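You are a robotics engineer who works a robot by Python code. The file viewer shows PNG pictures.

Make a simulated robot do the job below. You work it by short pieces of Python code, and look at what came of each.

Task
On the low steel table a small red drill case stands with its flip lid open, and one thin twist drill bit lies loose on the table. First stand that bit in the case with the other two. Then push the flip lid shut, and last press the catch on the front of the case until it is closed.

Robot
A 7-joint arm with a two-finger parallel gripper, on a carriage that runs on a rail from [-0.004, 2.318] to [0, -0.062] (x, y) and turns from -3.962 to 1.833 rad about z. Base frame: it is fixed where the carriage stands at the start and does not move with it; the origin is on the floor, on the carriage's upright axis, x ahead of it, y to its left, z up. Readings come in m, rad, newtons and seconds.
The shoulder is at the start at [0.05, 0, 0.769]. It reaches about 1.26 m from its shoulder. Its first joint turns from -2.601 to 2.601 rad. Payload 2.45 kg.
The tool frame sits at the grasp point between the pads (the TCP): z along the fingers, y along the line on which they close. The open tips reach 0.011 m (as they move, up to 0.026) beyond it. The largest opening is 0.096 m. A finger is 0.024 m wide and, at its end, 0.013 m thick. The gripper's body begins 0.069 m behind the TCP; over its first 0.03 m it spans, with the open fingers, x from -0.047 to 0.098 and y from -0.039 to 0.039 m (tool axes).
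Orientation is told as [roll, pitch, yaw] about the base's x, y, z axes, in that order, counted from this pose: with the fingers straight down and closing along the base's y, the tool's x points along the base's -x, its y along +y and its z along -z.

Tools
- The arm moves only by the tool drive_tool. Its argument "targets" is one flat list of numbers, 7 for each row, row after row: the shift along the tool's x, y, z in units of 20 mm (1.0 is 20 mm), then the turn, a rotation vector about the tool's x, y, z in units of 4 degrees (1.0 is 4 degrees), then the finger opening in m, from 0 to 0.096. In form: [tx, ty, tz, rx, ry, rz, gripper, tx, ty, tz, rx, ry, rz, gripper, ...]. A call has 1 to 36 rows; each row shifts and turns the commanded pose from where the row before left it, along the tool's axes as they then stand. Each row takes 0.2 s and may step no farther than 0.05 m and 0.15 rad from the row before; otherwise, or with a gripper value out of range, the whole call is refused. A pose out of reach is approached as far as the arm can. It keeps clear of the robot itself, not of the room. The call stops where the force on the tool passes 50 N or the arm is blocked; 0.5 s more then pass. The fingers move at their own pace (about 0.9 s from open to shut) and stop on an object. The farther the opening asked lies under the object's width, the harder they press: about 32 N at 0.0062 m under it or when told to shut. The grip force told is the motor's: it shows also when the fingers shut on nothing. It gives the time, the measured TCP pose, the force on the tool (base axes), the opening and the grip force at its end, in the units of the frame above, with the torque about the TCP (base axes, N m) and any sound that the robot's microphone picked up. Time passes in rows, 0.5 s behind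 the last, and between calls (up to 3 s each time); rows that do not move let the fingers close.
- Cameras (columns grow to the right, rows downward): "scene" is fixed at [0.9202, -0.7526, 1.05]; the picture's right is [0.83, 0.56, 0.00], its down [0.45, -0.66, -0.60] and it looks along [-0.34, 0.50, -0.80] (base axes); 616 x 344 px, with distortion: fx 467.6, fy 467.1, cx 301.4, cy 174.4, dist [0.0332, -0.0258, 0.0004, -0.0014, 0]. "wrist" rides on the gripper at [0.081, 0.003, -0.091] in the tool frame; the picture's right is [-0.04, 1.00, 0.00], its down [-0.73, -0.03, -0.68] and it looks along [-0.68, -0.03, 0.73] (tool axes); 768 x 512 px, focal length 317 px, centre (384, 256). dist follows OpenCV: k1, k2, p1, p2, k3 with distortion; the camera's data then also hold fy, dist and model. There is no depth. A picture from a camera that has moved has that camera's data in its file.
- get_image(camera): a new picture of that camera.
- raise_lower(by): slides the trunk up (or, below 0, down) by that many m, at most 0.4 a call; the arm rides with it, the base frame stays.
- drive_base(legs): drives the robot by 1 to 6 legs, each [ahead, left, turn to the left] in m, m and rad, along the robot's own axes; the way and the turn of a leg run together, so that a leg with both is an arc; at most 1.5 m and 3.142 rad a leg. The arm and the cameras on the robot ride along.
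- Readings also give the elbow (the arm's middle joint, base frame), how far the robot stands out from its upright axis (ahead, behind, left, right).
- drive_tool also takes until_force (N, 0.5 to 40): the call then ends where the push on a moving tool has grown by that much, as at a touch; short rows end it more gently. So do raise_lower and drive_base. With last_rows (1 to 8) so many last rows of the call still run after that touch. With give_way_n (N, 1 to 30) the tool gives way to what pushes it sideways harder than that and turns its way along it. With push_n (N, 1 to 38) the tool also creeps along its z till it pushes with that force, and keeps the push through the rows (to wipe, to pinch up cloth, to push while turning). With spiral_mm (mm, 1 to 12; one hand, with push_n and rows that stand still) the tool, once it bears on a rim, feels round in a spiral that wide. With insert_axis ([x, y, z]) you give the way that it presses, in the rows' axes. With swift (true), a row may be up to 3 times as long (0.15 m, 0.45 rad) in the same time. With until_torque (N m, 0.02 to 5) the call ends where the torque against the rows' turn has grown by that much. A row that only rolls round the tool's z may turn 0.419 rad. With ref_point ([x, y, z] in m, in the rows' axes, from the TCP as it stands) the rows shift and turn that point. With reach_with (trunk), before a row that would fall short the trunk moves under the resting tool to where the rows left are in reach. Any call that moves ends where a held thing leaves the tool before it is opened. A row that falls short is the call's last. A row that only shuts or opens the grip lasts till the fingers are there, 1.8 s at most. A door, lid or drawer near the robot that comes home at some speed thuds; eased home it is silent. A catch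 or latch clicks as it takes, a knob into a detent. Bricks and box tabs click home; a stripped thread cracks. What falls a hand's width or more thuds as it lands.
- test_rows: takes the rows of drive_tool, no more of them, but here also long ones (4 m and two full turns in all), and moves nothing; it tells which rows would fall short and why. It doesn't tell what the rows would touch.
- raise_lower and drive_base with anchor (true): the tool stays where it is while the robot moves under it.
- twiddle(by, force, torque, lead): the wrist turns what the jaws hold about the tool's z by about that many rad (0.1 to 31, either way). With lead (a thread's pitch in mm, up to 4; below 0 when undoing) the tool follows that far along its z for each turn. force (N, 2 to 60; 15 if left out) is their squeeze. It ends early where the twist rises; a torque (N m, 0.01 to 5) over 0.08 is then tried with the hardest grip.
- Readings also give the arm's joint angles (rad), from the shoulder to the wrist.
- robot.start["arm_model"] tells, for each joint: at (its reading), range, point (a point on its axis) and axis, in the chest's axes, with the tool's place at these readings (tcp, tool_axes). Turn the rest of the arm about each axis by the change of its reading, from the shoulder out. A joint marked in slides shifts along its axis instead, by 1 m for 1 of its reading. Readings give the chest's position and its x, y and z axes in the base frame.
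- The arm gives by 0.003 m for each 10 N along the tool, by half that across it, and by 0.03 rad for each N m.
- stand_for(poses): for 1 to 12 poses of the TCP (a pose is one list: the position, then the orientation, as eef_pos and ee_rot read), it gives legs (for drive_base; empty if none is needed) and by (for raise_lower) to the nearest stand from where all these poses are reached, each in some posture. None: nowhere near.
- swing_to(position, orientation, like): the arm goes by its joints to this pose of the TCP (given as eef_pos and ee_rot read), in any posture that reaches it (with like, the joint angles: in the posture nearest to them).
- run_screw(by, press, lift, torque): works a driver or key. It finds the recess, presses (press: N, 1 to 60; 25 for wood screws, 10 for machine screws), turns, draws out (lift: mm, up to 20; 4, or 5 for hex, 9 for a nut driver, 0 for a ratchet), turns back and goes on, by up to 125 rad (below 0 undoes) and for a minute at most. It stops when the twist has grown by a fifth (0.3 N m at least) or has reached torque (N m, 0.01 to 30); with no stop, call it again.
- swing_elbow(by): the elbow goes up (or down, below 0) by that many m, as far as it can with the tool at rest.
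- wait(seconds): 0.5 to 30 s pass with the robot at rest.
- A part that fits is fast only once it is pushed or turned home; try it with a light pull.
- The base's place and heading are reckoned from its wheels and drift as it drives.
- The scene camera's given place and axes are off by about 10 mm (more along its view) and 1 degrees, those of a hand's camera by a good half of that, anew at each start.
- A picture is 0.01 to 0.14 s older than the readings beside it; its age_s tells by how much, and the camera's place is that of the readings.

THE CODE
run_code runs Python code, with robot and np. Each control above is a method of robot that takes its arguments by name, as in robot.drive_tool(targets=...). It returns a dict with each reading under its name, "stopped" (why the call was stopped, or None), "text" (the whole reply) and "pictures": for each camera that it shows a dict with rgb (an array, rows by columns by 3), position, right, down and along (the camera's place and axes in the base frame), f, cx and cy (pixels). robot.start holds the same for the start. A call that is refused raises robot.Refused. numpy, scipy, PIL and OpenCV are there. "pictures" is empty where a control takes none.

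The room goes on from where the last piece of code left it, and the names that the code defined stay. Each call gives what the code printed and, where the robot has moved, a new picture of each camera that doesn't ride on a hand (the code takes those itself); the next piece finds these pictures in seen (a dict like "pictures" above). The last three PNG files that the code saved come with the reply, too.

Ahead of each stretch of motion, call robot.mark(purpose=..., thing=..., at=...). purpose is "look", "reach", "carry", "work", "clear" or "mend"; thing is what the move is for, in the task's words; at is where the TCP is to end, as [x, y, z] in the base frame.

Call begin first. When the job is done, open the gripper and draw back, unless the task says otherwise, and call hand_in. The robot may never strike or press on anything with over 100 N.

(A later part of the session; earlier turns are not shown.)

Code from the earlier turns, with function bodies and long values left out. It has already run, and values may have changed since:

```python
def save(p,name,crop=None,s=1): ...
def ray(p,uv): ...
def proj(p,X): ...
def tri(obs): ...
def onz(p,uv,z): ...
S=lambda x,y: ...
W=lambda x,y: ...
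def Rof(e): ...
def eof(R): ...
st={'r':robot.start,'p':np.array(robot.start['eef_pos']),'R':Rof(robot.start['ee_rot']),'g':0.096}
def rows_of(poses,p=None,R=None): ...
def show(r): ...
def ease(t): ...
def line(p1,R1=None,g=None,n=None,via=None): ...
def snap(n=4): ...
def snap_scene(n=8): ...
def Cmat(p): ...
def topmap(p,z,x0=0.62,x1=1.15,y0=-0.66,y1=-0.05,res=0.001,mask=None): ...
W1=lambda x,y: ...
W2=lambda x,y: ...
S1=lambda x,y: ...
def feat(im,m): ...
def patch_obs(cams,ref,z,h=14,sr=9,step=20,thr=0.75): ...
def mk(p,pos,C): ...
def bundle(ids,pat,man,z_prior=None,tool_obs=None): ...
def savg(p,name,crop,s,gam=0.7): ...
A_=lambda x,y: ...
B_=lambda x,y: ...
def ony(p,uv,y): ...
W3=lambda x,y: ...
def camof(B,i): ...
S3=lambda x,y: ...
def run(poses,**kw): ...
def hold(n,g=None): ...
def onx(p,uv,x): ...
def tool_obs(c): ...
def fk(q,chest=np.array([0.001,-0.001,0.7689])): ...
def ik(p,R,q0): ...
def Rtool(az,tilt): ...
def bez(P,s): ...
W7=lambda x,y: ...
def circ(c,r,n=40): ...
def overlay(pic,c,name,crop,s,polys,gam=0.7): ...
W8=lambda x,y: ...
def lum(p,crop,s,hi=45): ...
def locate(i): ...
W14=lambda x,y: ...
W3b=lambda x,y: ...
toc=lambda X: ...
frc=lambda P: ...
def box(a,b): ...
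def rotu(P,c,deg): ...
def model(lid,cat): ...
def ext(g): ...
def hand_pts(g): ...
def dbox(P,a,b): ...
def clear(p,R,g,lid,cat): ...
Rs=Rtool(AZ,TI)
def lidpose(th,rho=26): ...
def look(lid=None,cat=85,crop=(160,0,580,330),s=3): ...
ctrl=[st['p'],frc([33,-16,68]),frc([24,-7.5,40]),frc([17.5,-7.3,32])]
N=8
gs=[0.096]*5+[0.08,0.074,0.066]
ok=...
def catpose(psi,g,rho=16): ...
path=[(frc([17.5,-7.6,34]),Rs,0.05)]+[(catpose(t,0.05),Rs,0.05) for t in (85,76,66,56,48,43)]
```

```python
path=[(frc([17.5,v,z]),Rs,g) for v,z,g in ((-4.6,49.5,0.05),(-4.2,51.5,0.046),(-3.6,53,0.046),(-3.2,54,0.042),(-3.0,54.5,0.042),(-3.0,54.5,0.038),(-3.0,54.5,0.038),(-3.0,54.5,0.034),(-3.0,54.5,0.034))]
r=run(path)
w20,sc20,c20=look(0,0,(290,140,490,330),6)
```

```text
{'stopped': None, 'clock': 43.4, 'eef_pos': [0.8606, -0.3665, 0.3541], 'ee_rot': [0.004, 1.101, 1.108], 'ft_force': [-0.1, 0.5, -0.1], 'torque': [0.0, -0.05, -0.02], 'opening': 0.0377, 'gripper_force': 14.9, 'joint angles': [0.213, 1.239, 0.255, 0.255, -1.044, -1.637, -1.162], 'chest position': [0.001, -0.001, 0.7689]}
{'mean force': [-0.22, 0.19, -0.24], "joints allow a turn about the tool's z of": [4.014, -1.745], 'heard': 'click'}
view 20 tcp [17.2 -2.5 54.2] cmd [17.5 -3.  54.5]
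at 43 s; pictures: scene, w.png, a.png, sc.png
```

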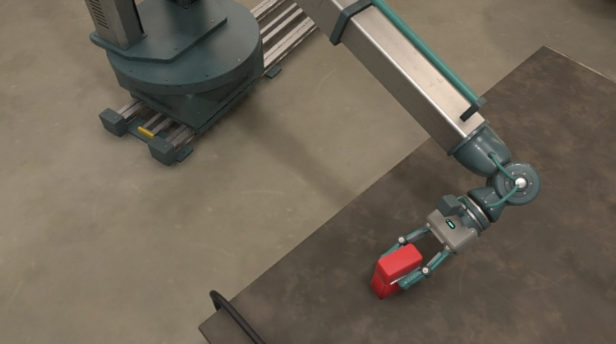

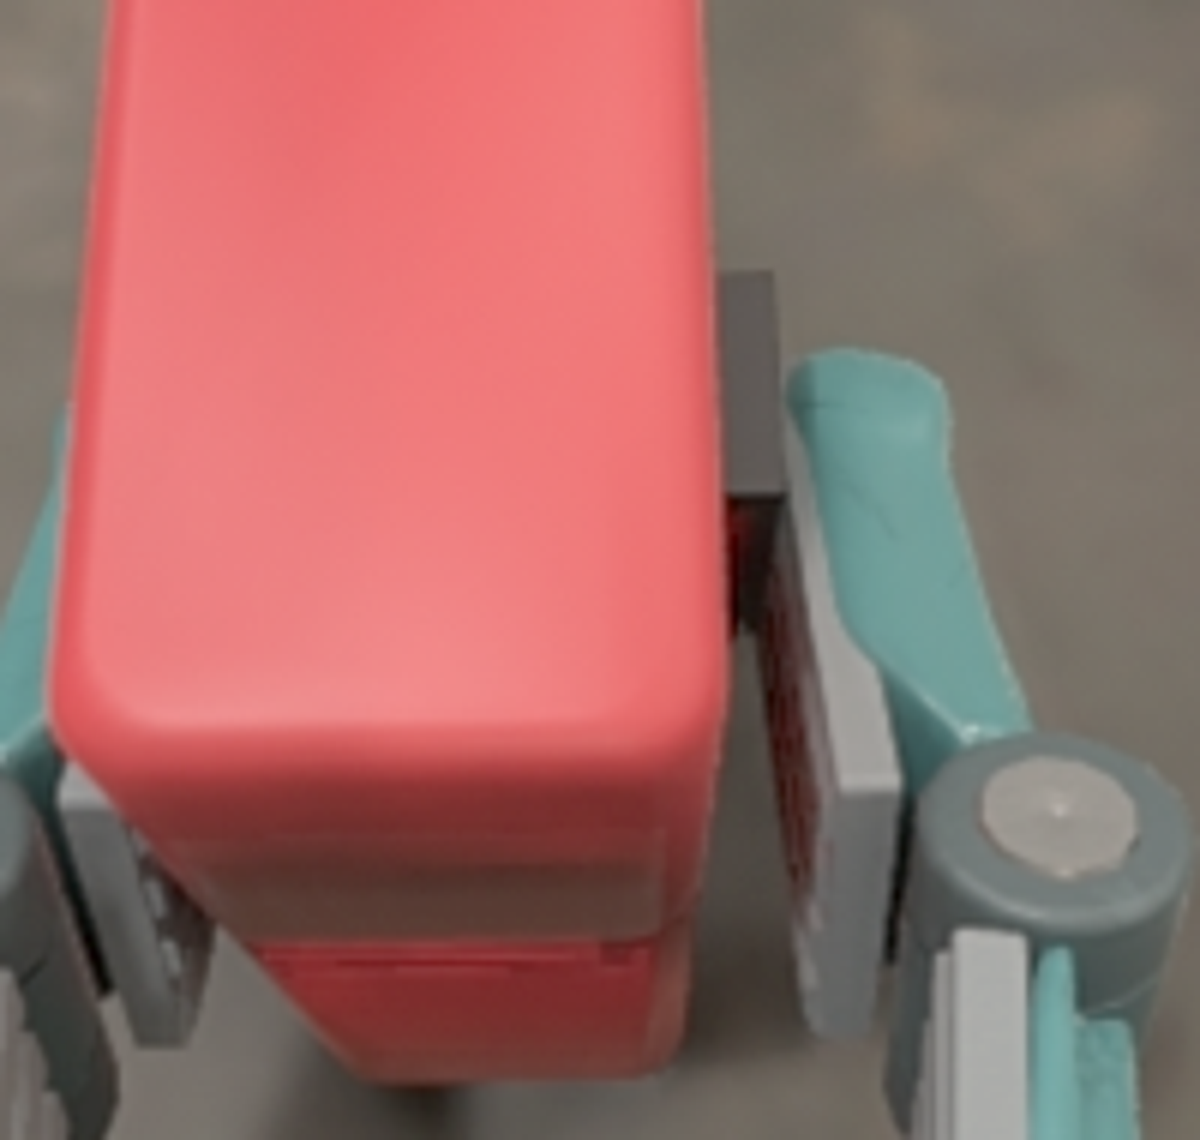

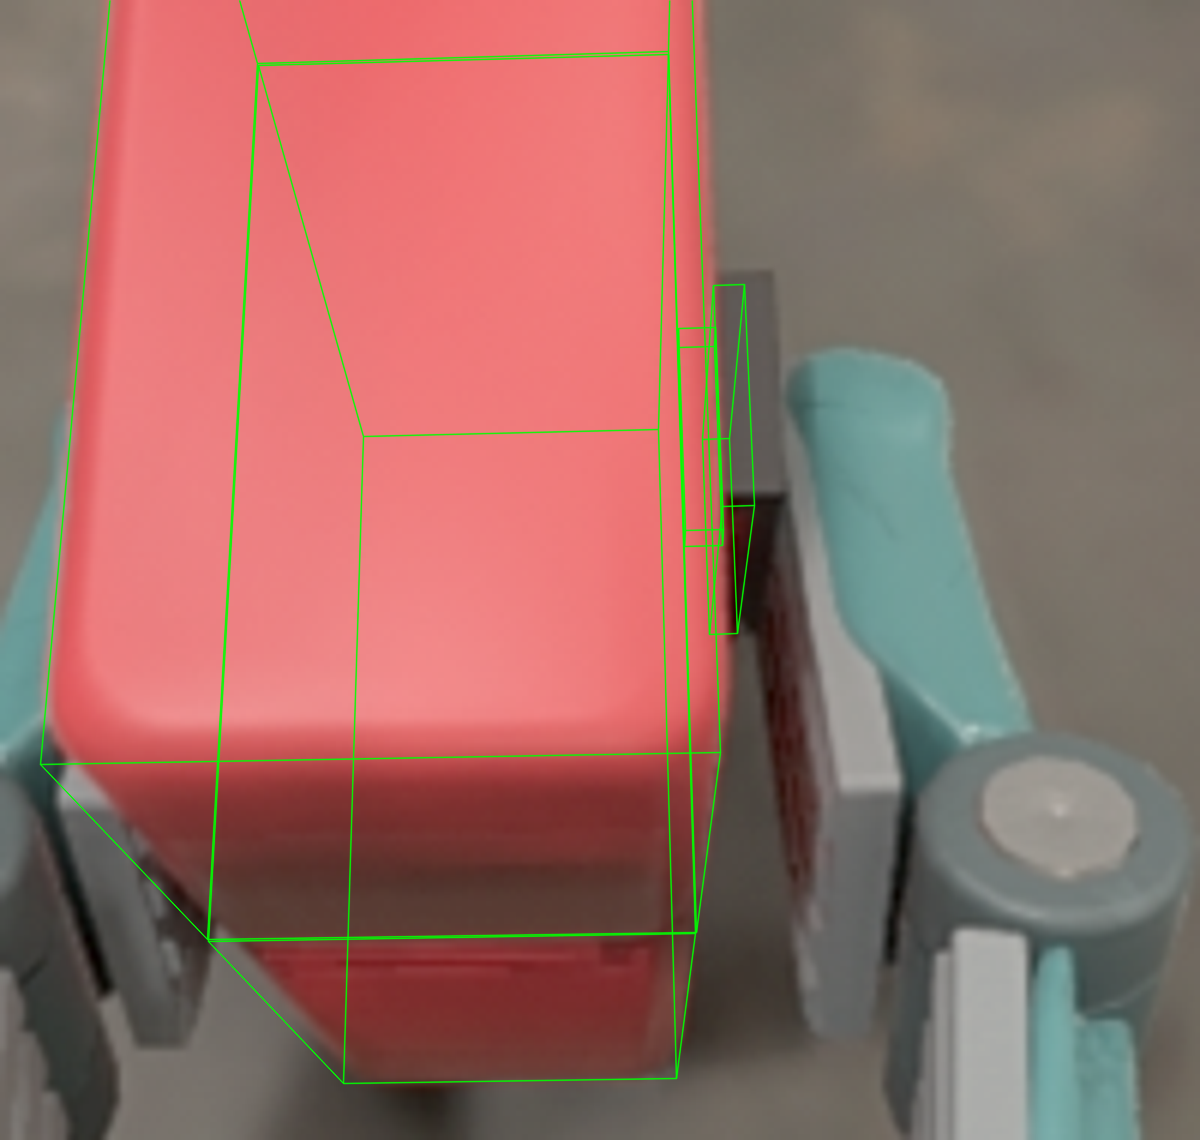

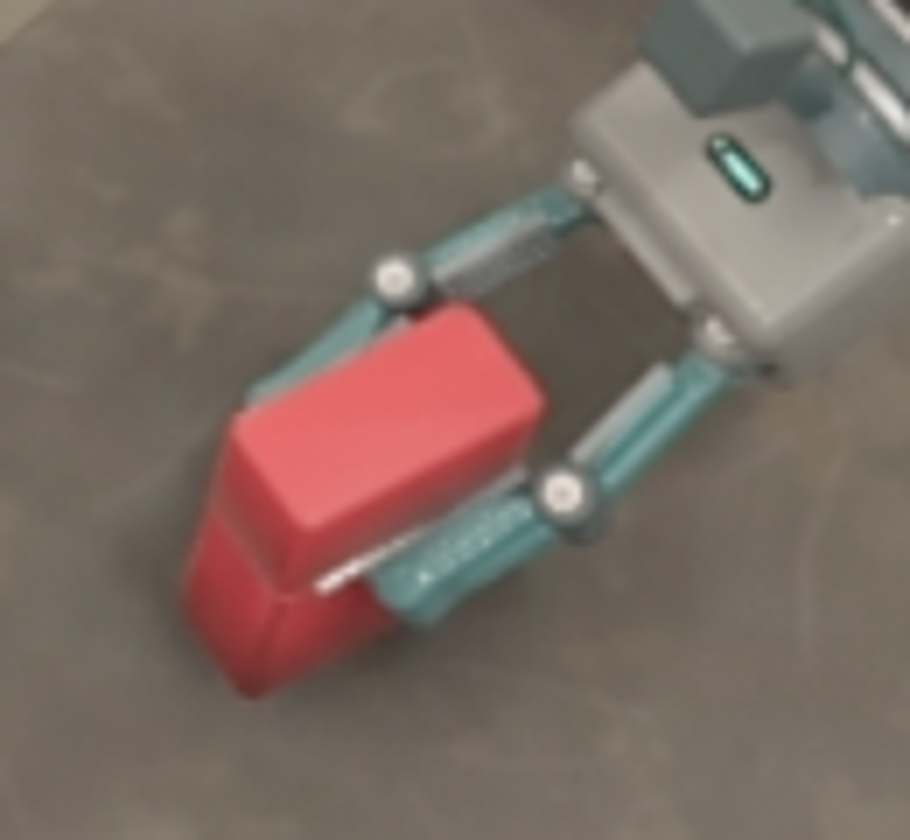

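```python
robot.mark(purpose='clear',thing='closed drill case',at=[float(x) for x in frc([130,-25,130])])
path=hold(2,0.075);st['g']=0.075
path+=line(frc([45,-13,62]),n=4)
r=run(path)
w21,sc21,c21=look(0,0,(300,90,440,260),7)
```

```text
{'stopped': None, 'clock': 45.7, 'eef_pos': [0.8648, -0.3363, 0.3628], 'ee_rot': [0.004, 1.101, 1.108], 'ft_force': [-0.8, 0.2, 0.0], 'torque': [0.0, 0.0, 0.02], 'opening': 0.0752, 'gripper_force': 0.0, 'joint angles': [0.18, 1.246, 0.253, 0.253, -1.033, -1.667, -1.152], 'chest position': [0.001, -0.001, 0.7689]}
{"joints allow a turn about the tool's z of": [4.014, -1.745]}
view 21 tcp [ 45.5 -12.3  62.6] cmd [ 45. -13.  62.]
at 46 s; pictures: scene, w.png, a.png, sc.png
```

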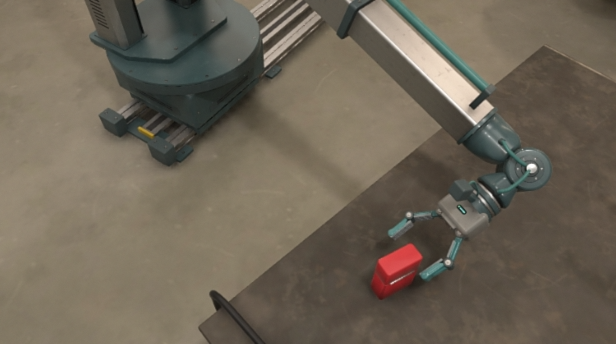

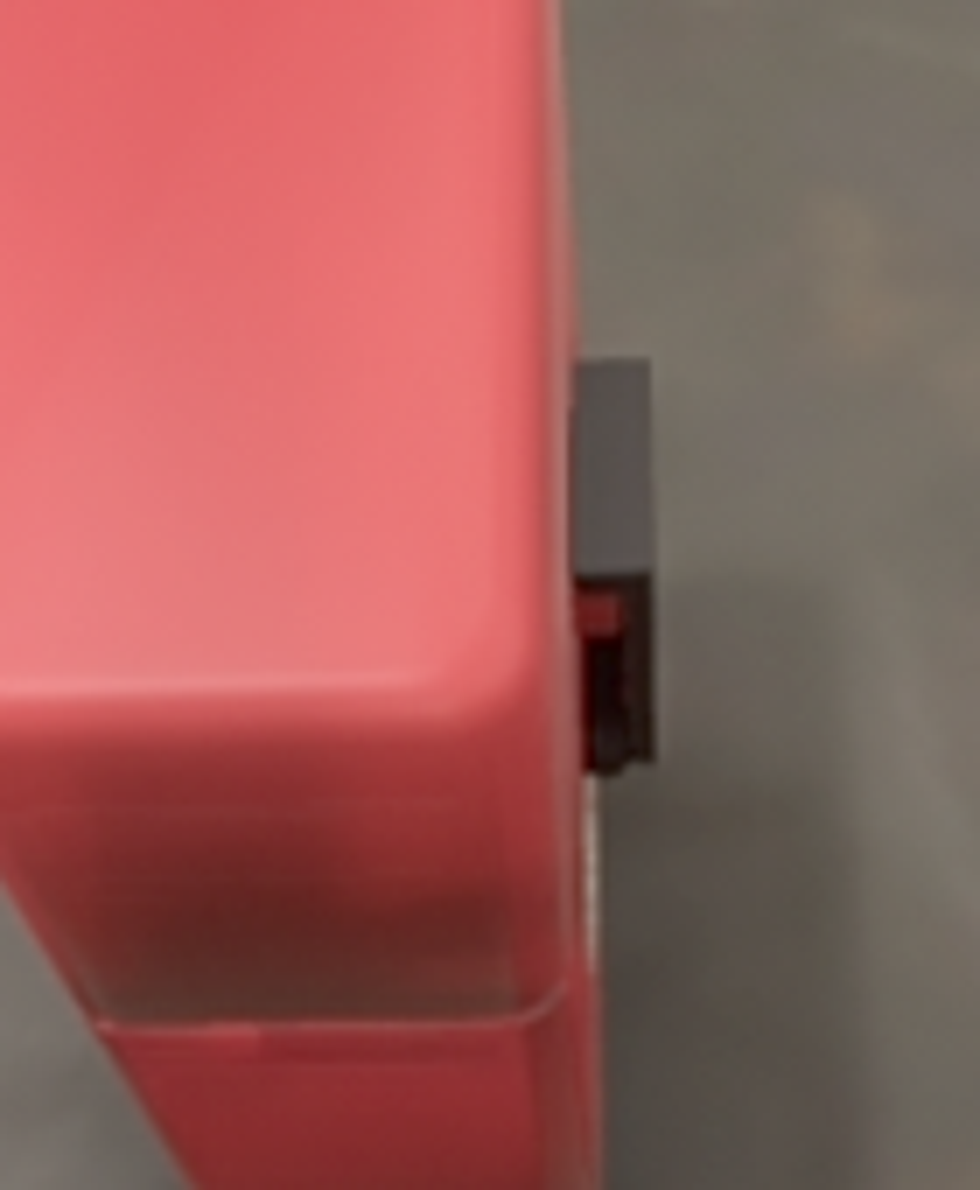

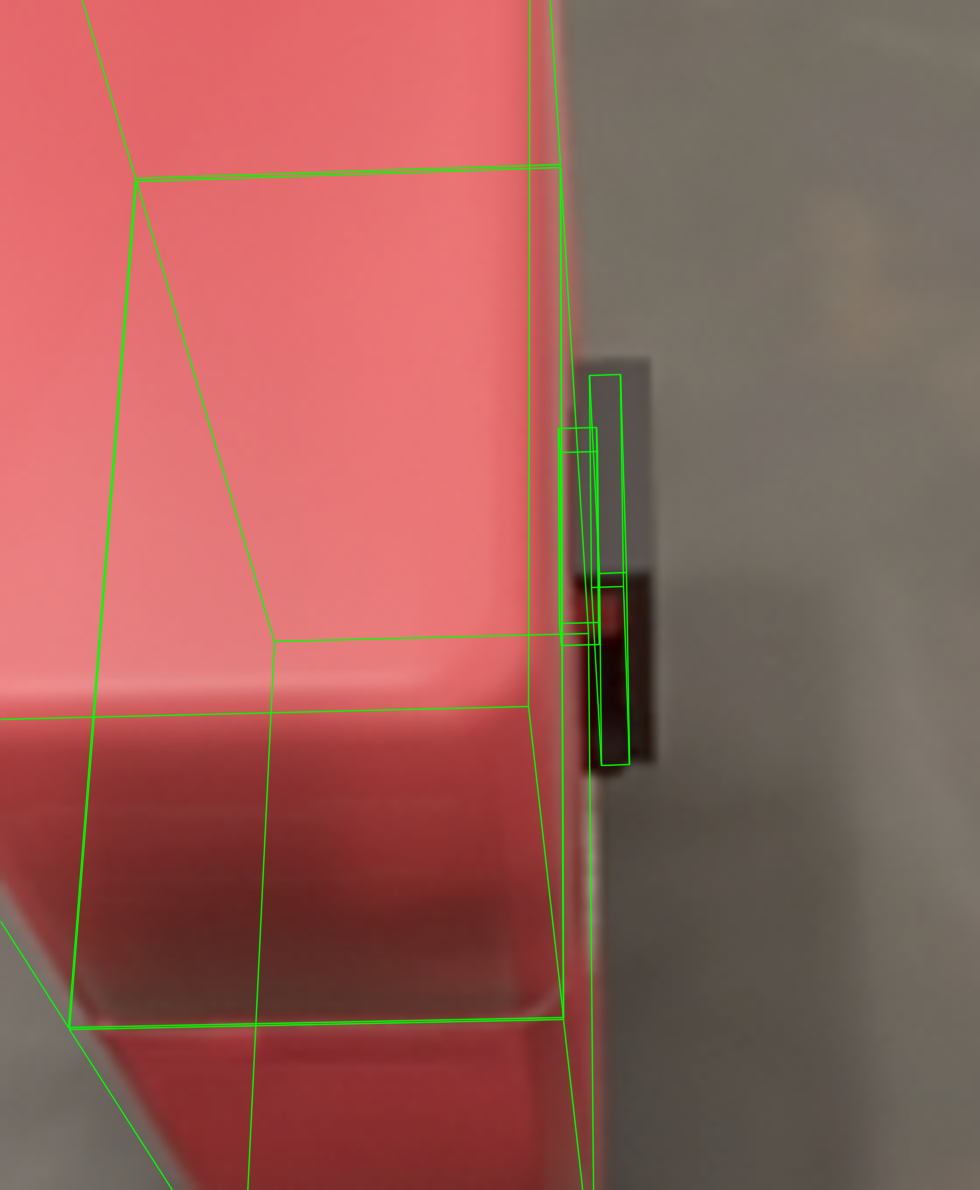

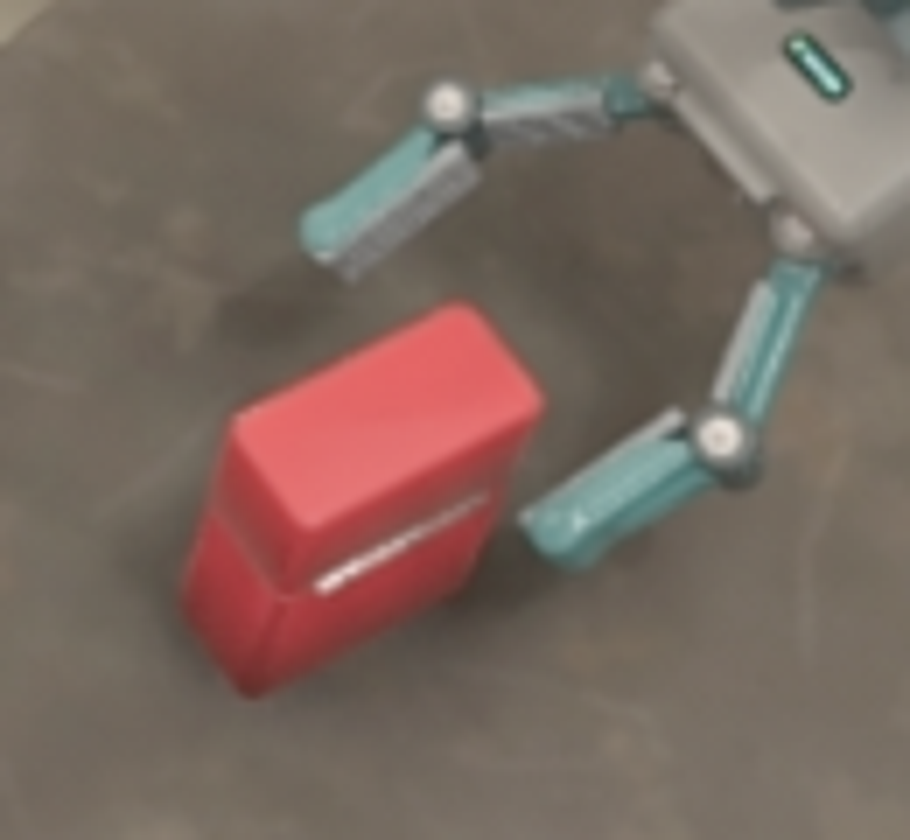

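```python
goal=frc([135,-50,150])
robot.mark(purpose='clear',thing='closed drill case',at=[float(x) for x in goal])
r=run(line(goal,g=0.096,via=frc([95,-18,90]),n=7))
w22,sc22,c22=look(None,0,(260,100,440,280),6)
```

```text
{'stopped': None, 'clock': 47.9, 'eef_pos': [0.8712, -0.2402, 0.4524], 'ee_rot': [0.004, 1.101, 1.108], 'ft_force': [-0.3, -0.1, 0.5], 'torque': [0.02, 0.03, -0.01], 'opening': 0.0962, 'gripper_force': 0.0, 'joint angles': [0.073, 1.335, 0.239, 0.239, -1.007, -1.799, -1.175], 'chest position': [0.001, -0.001, 0.7689]}
{"joints allow a turn about the tool's z of": [4.189, -1.745]}
view 22 tcp [135.1 -49.8 151. ] cmd [135. -50. 150.]
at 48 s; pictures: scene, w.png, sc.png
```

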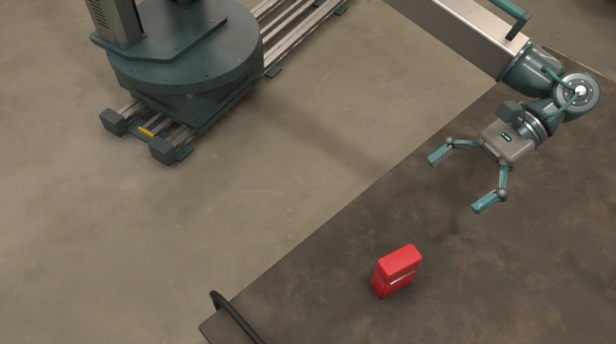

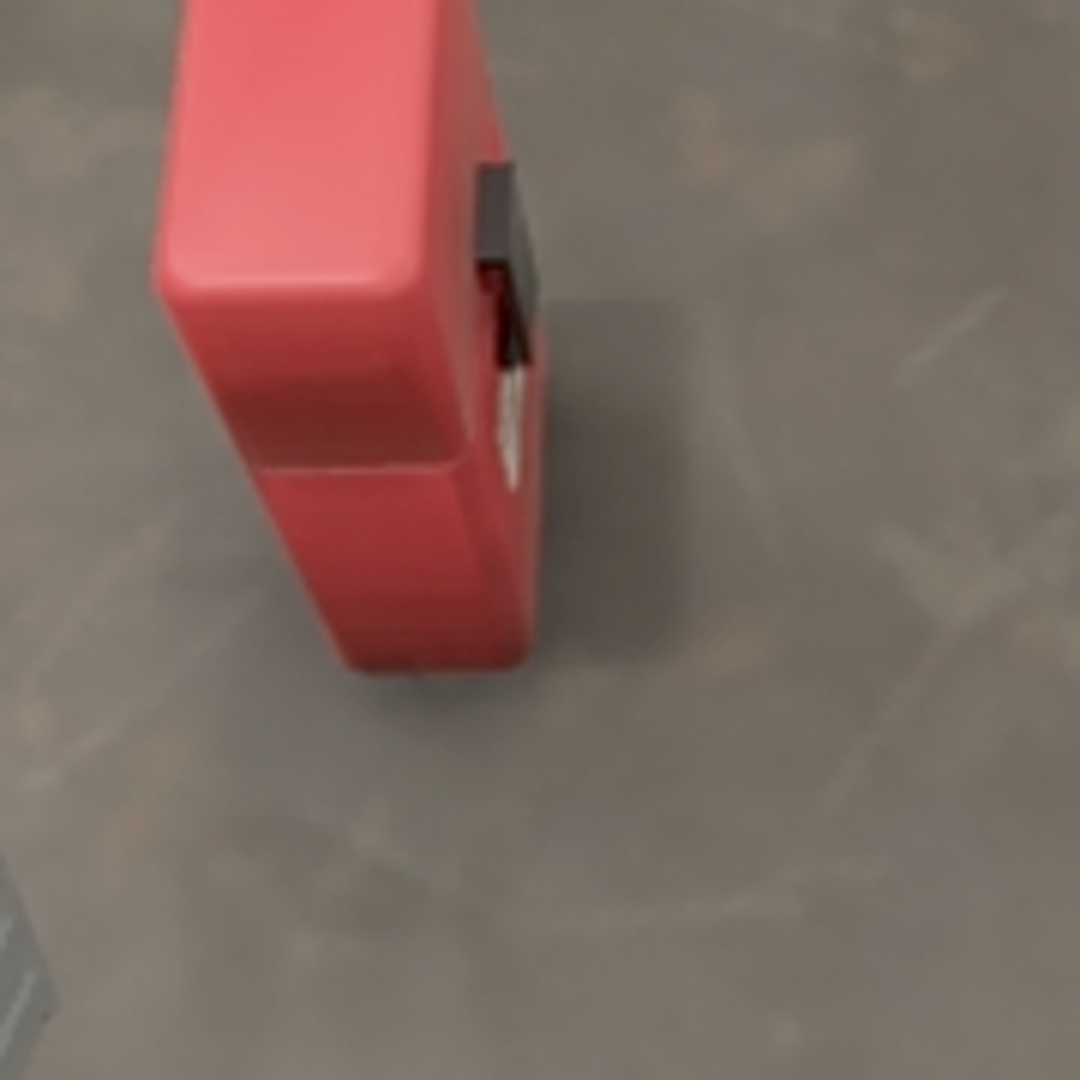

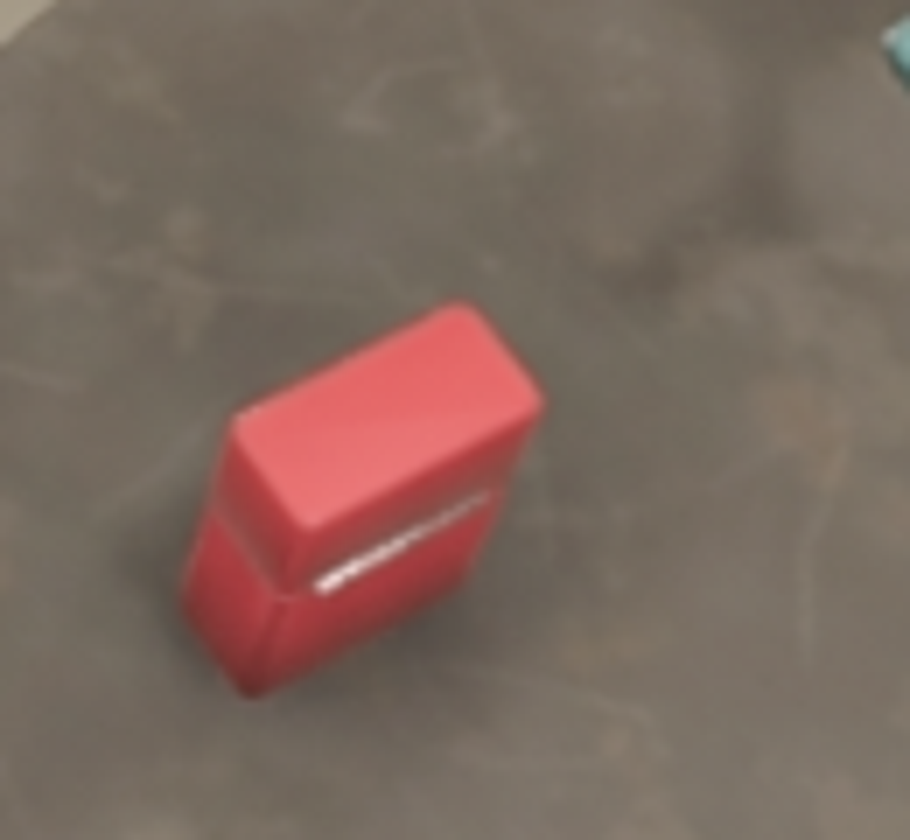

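Request:
hand_in()

```text
Handed in.
```

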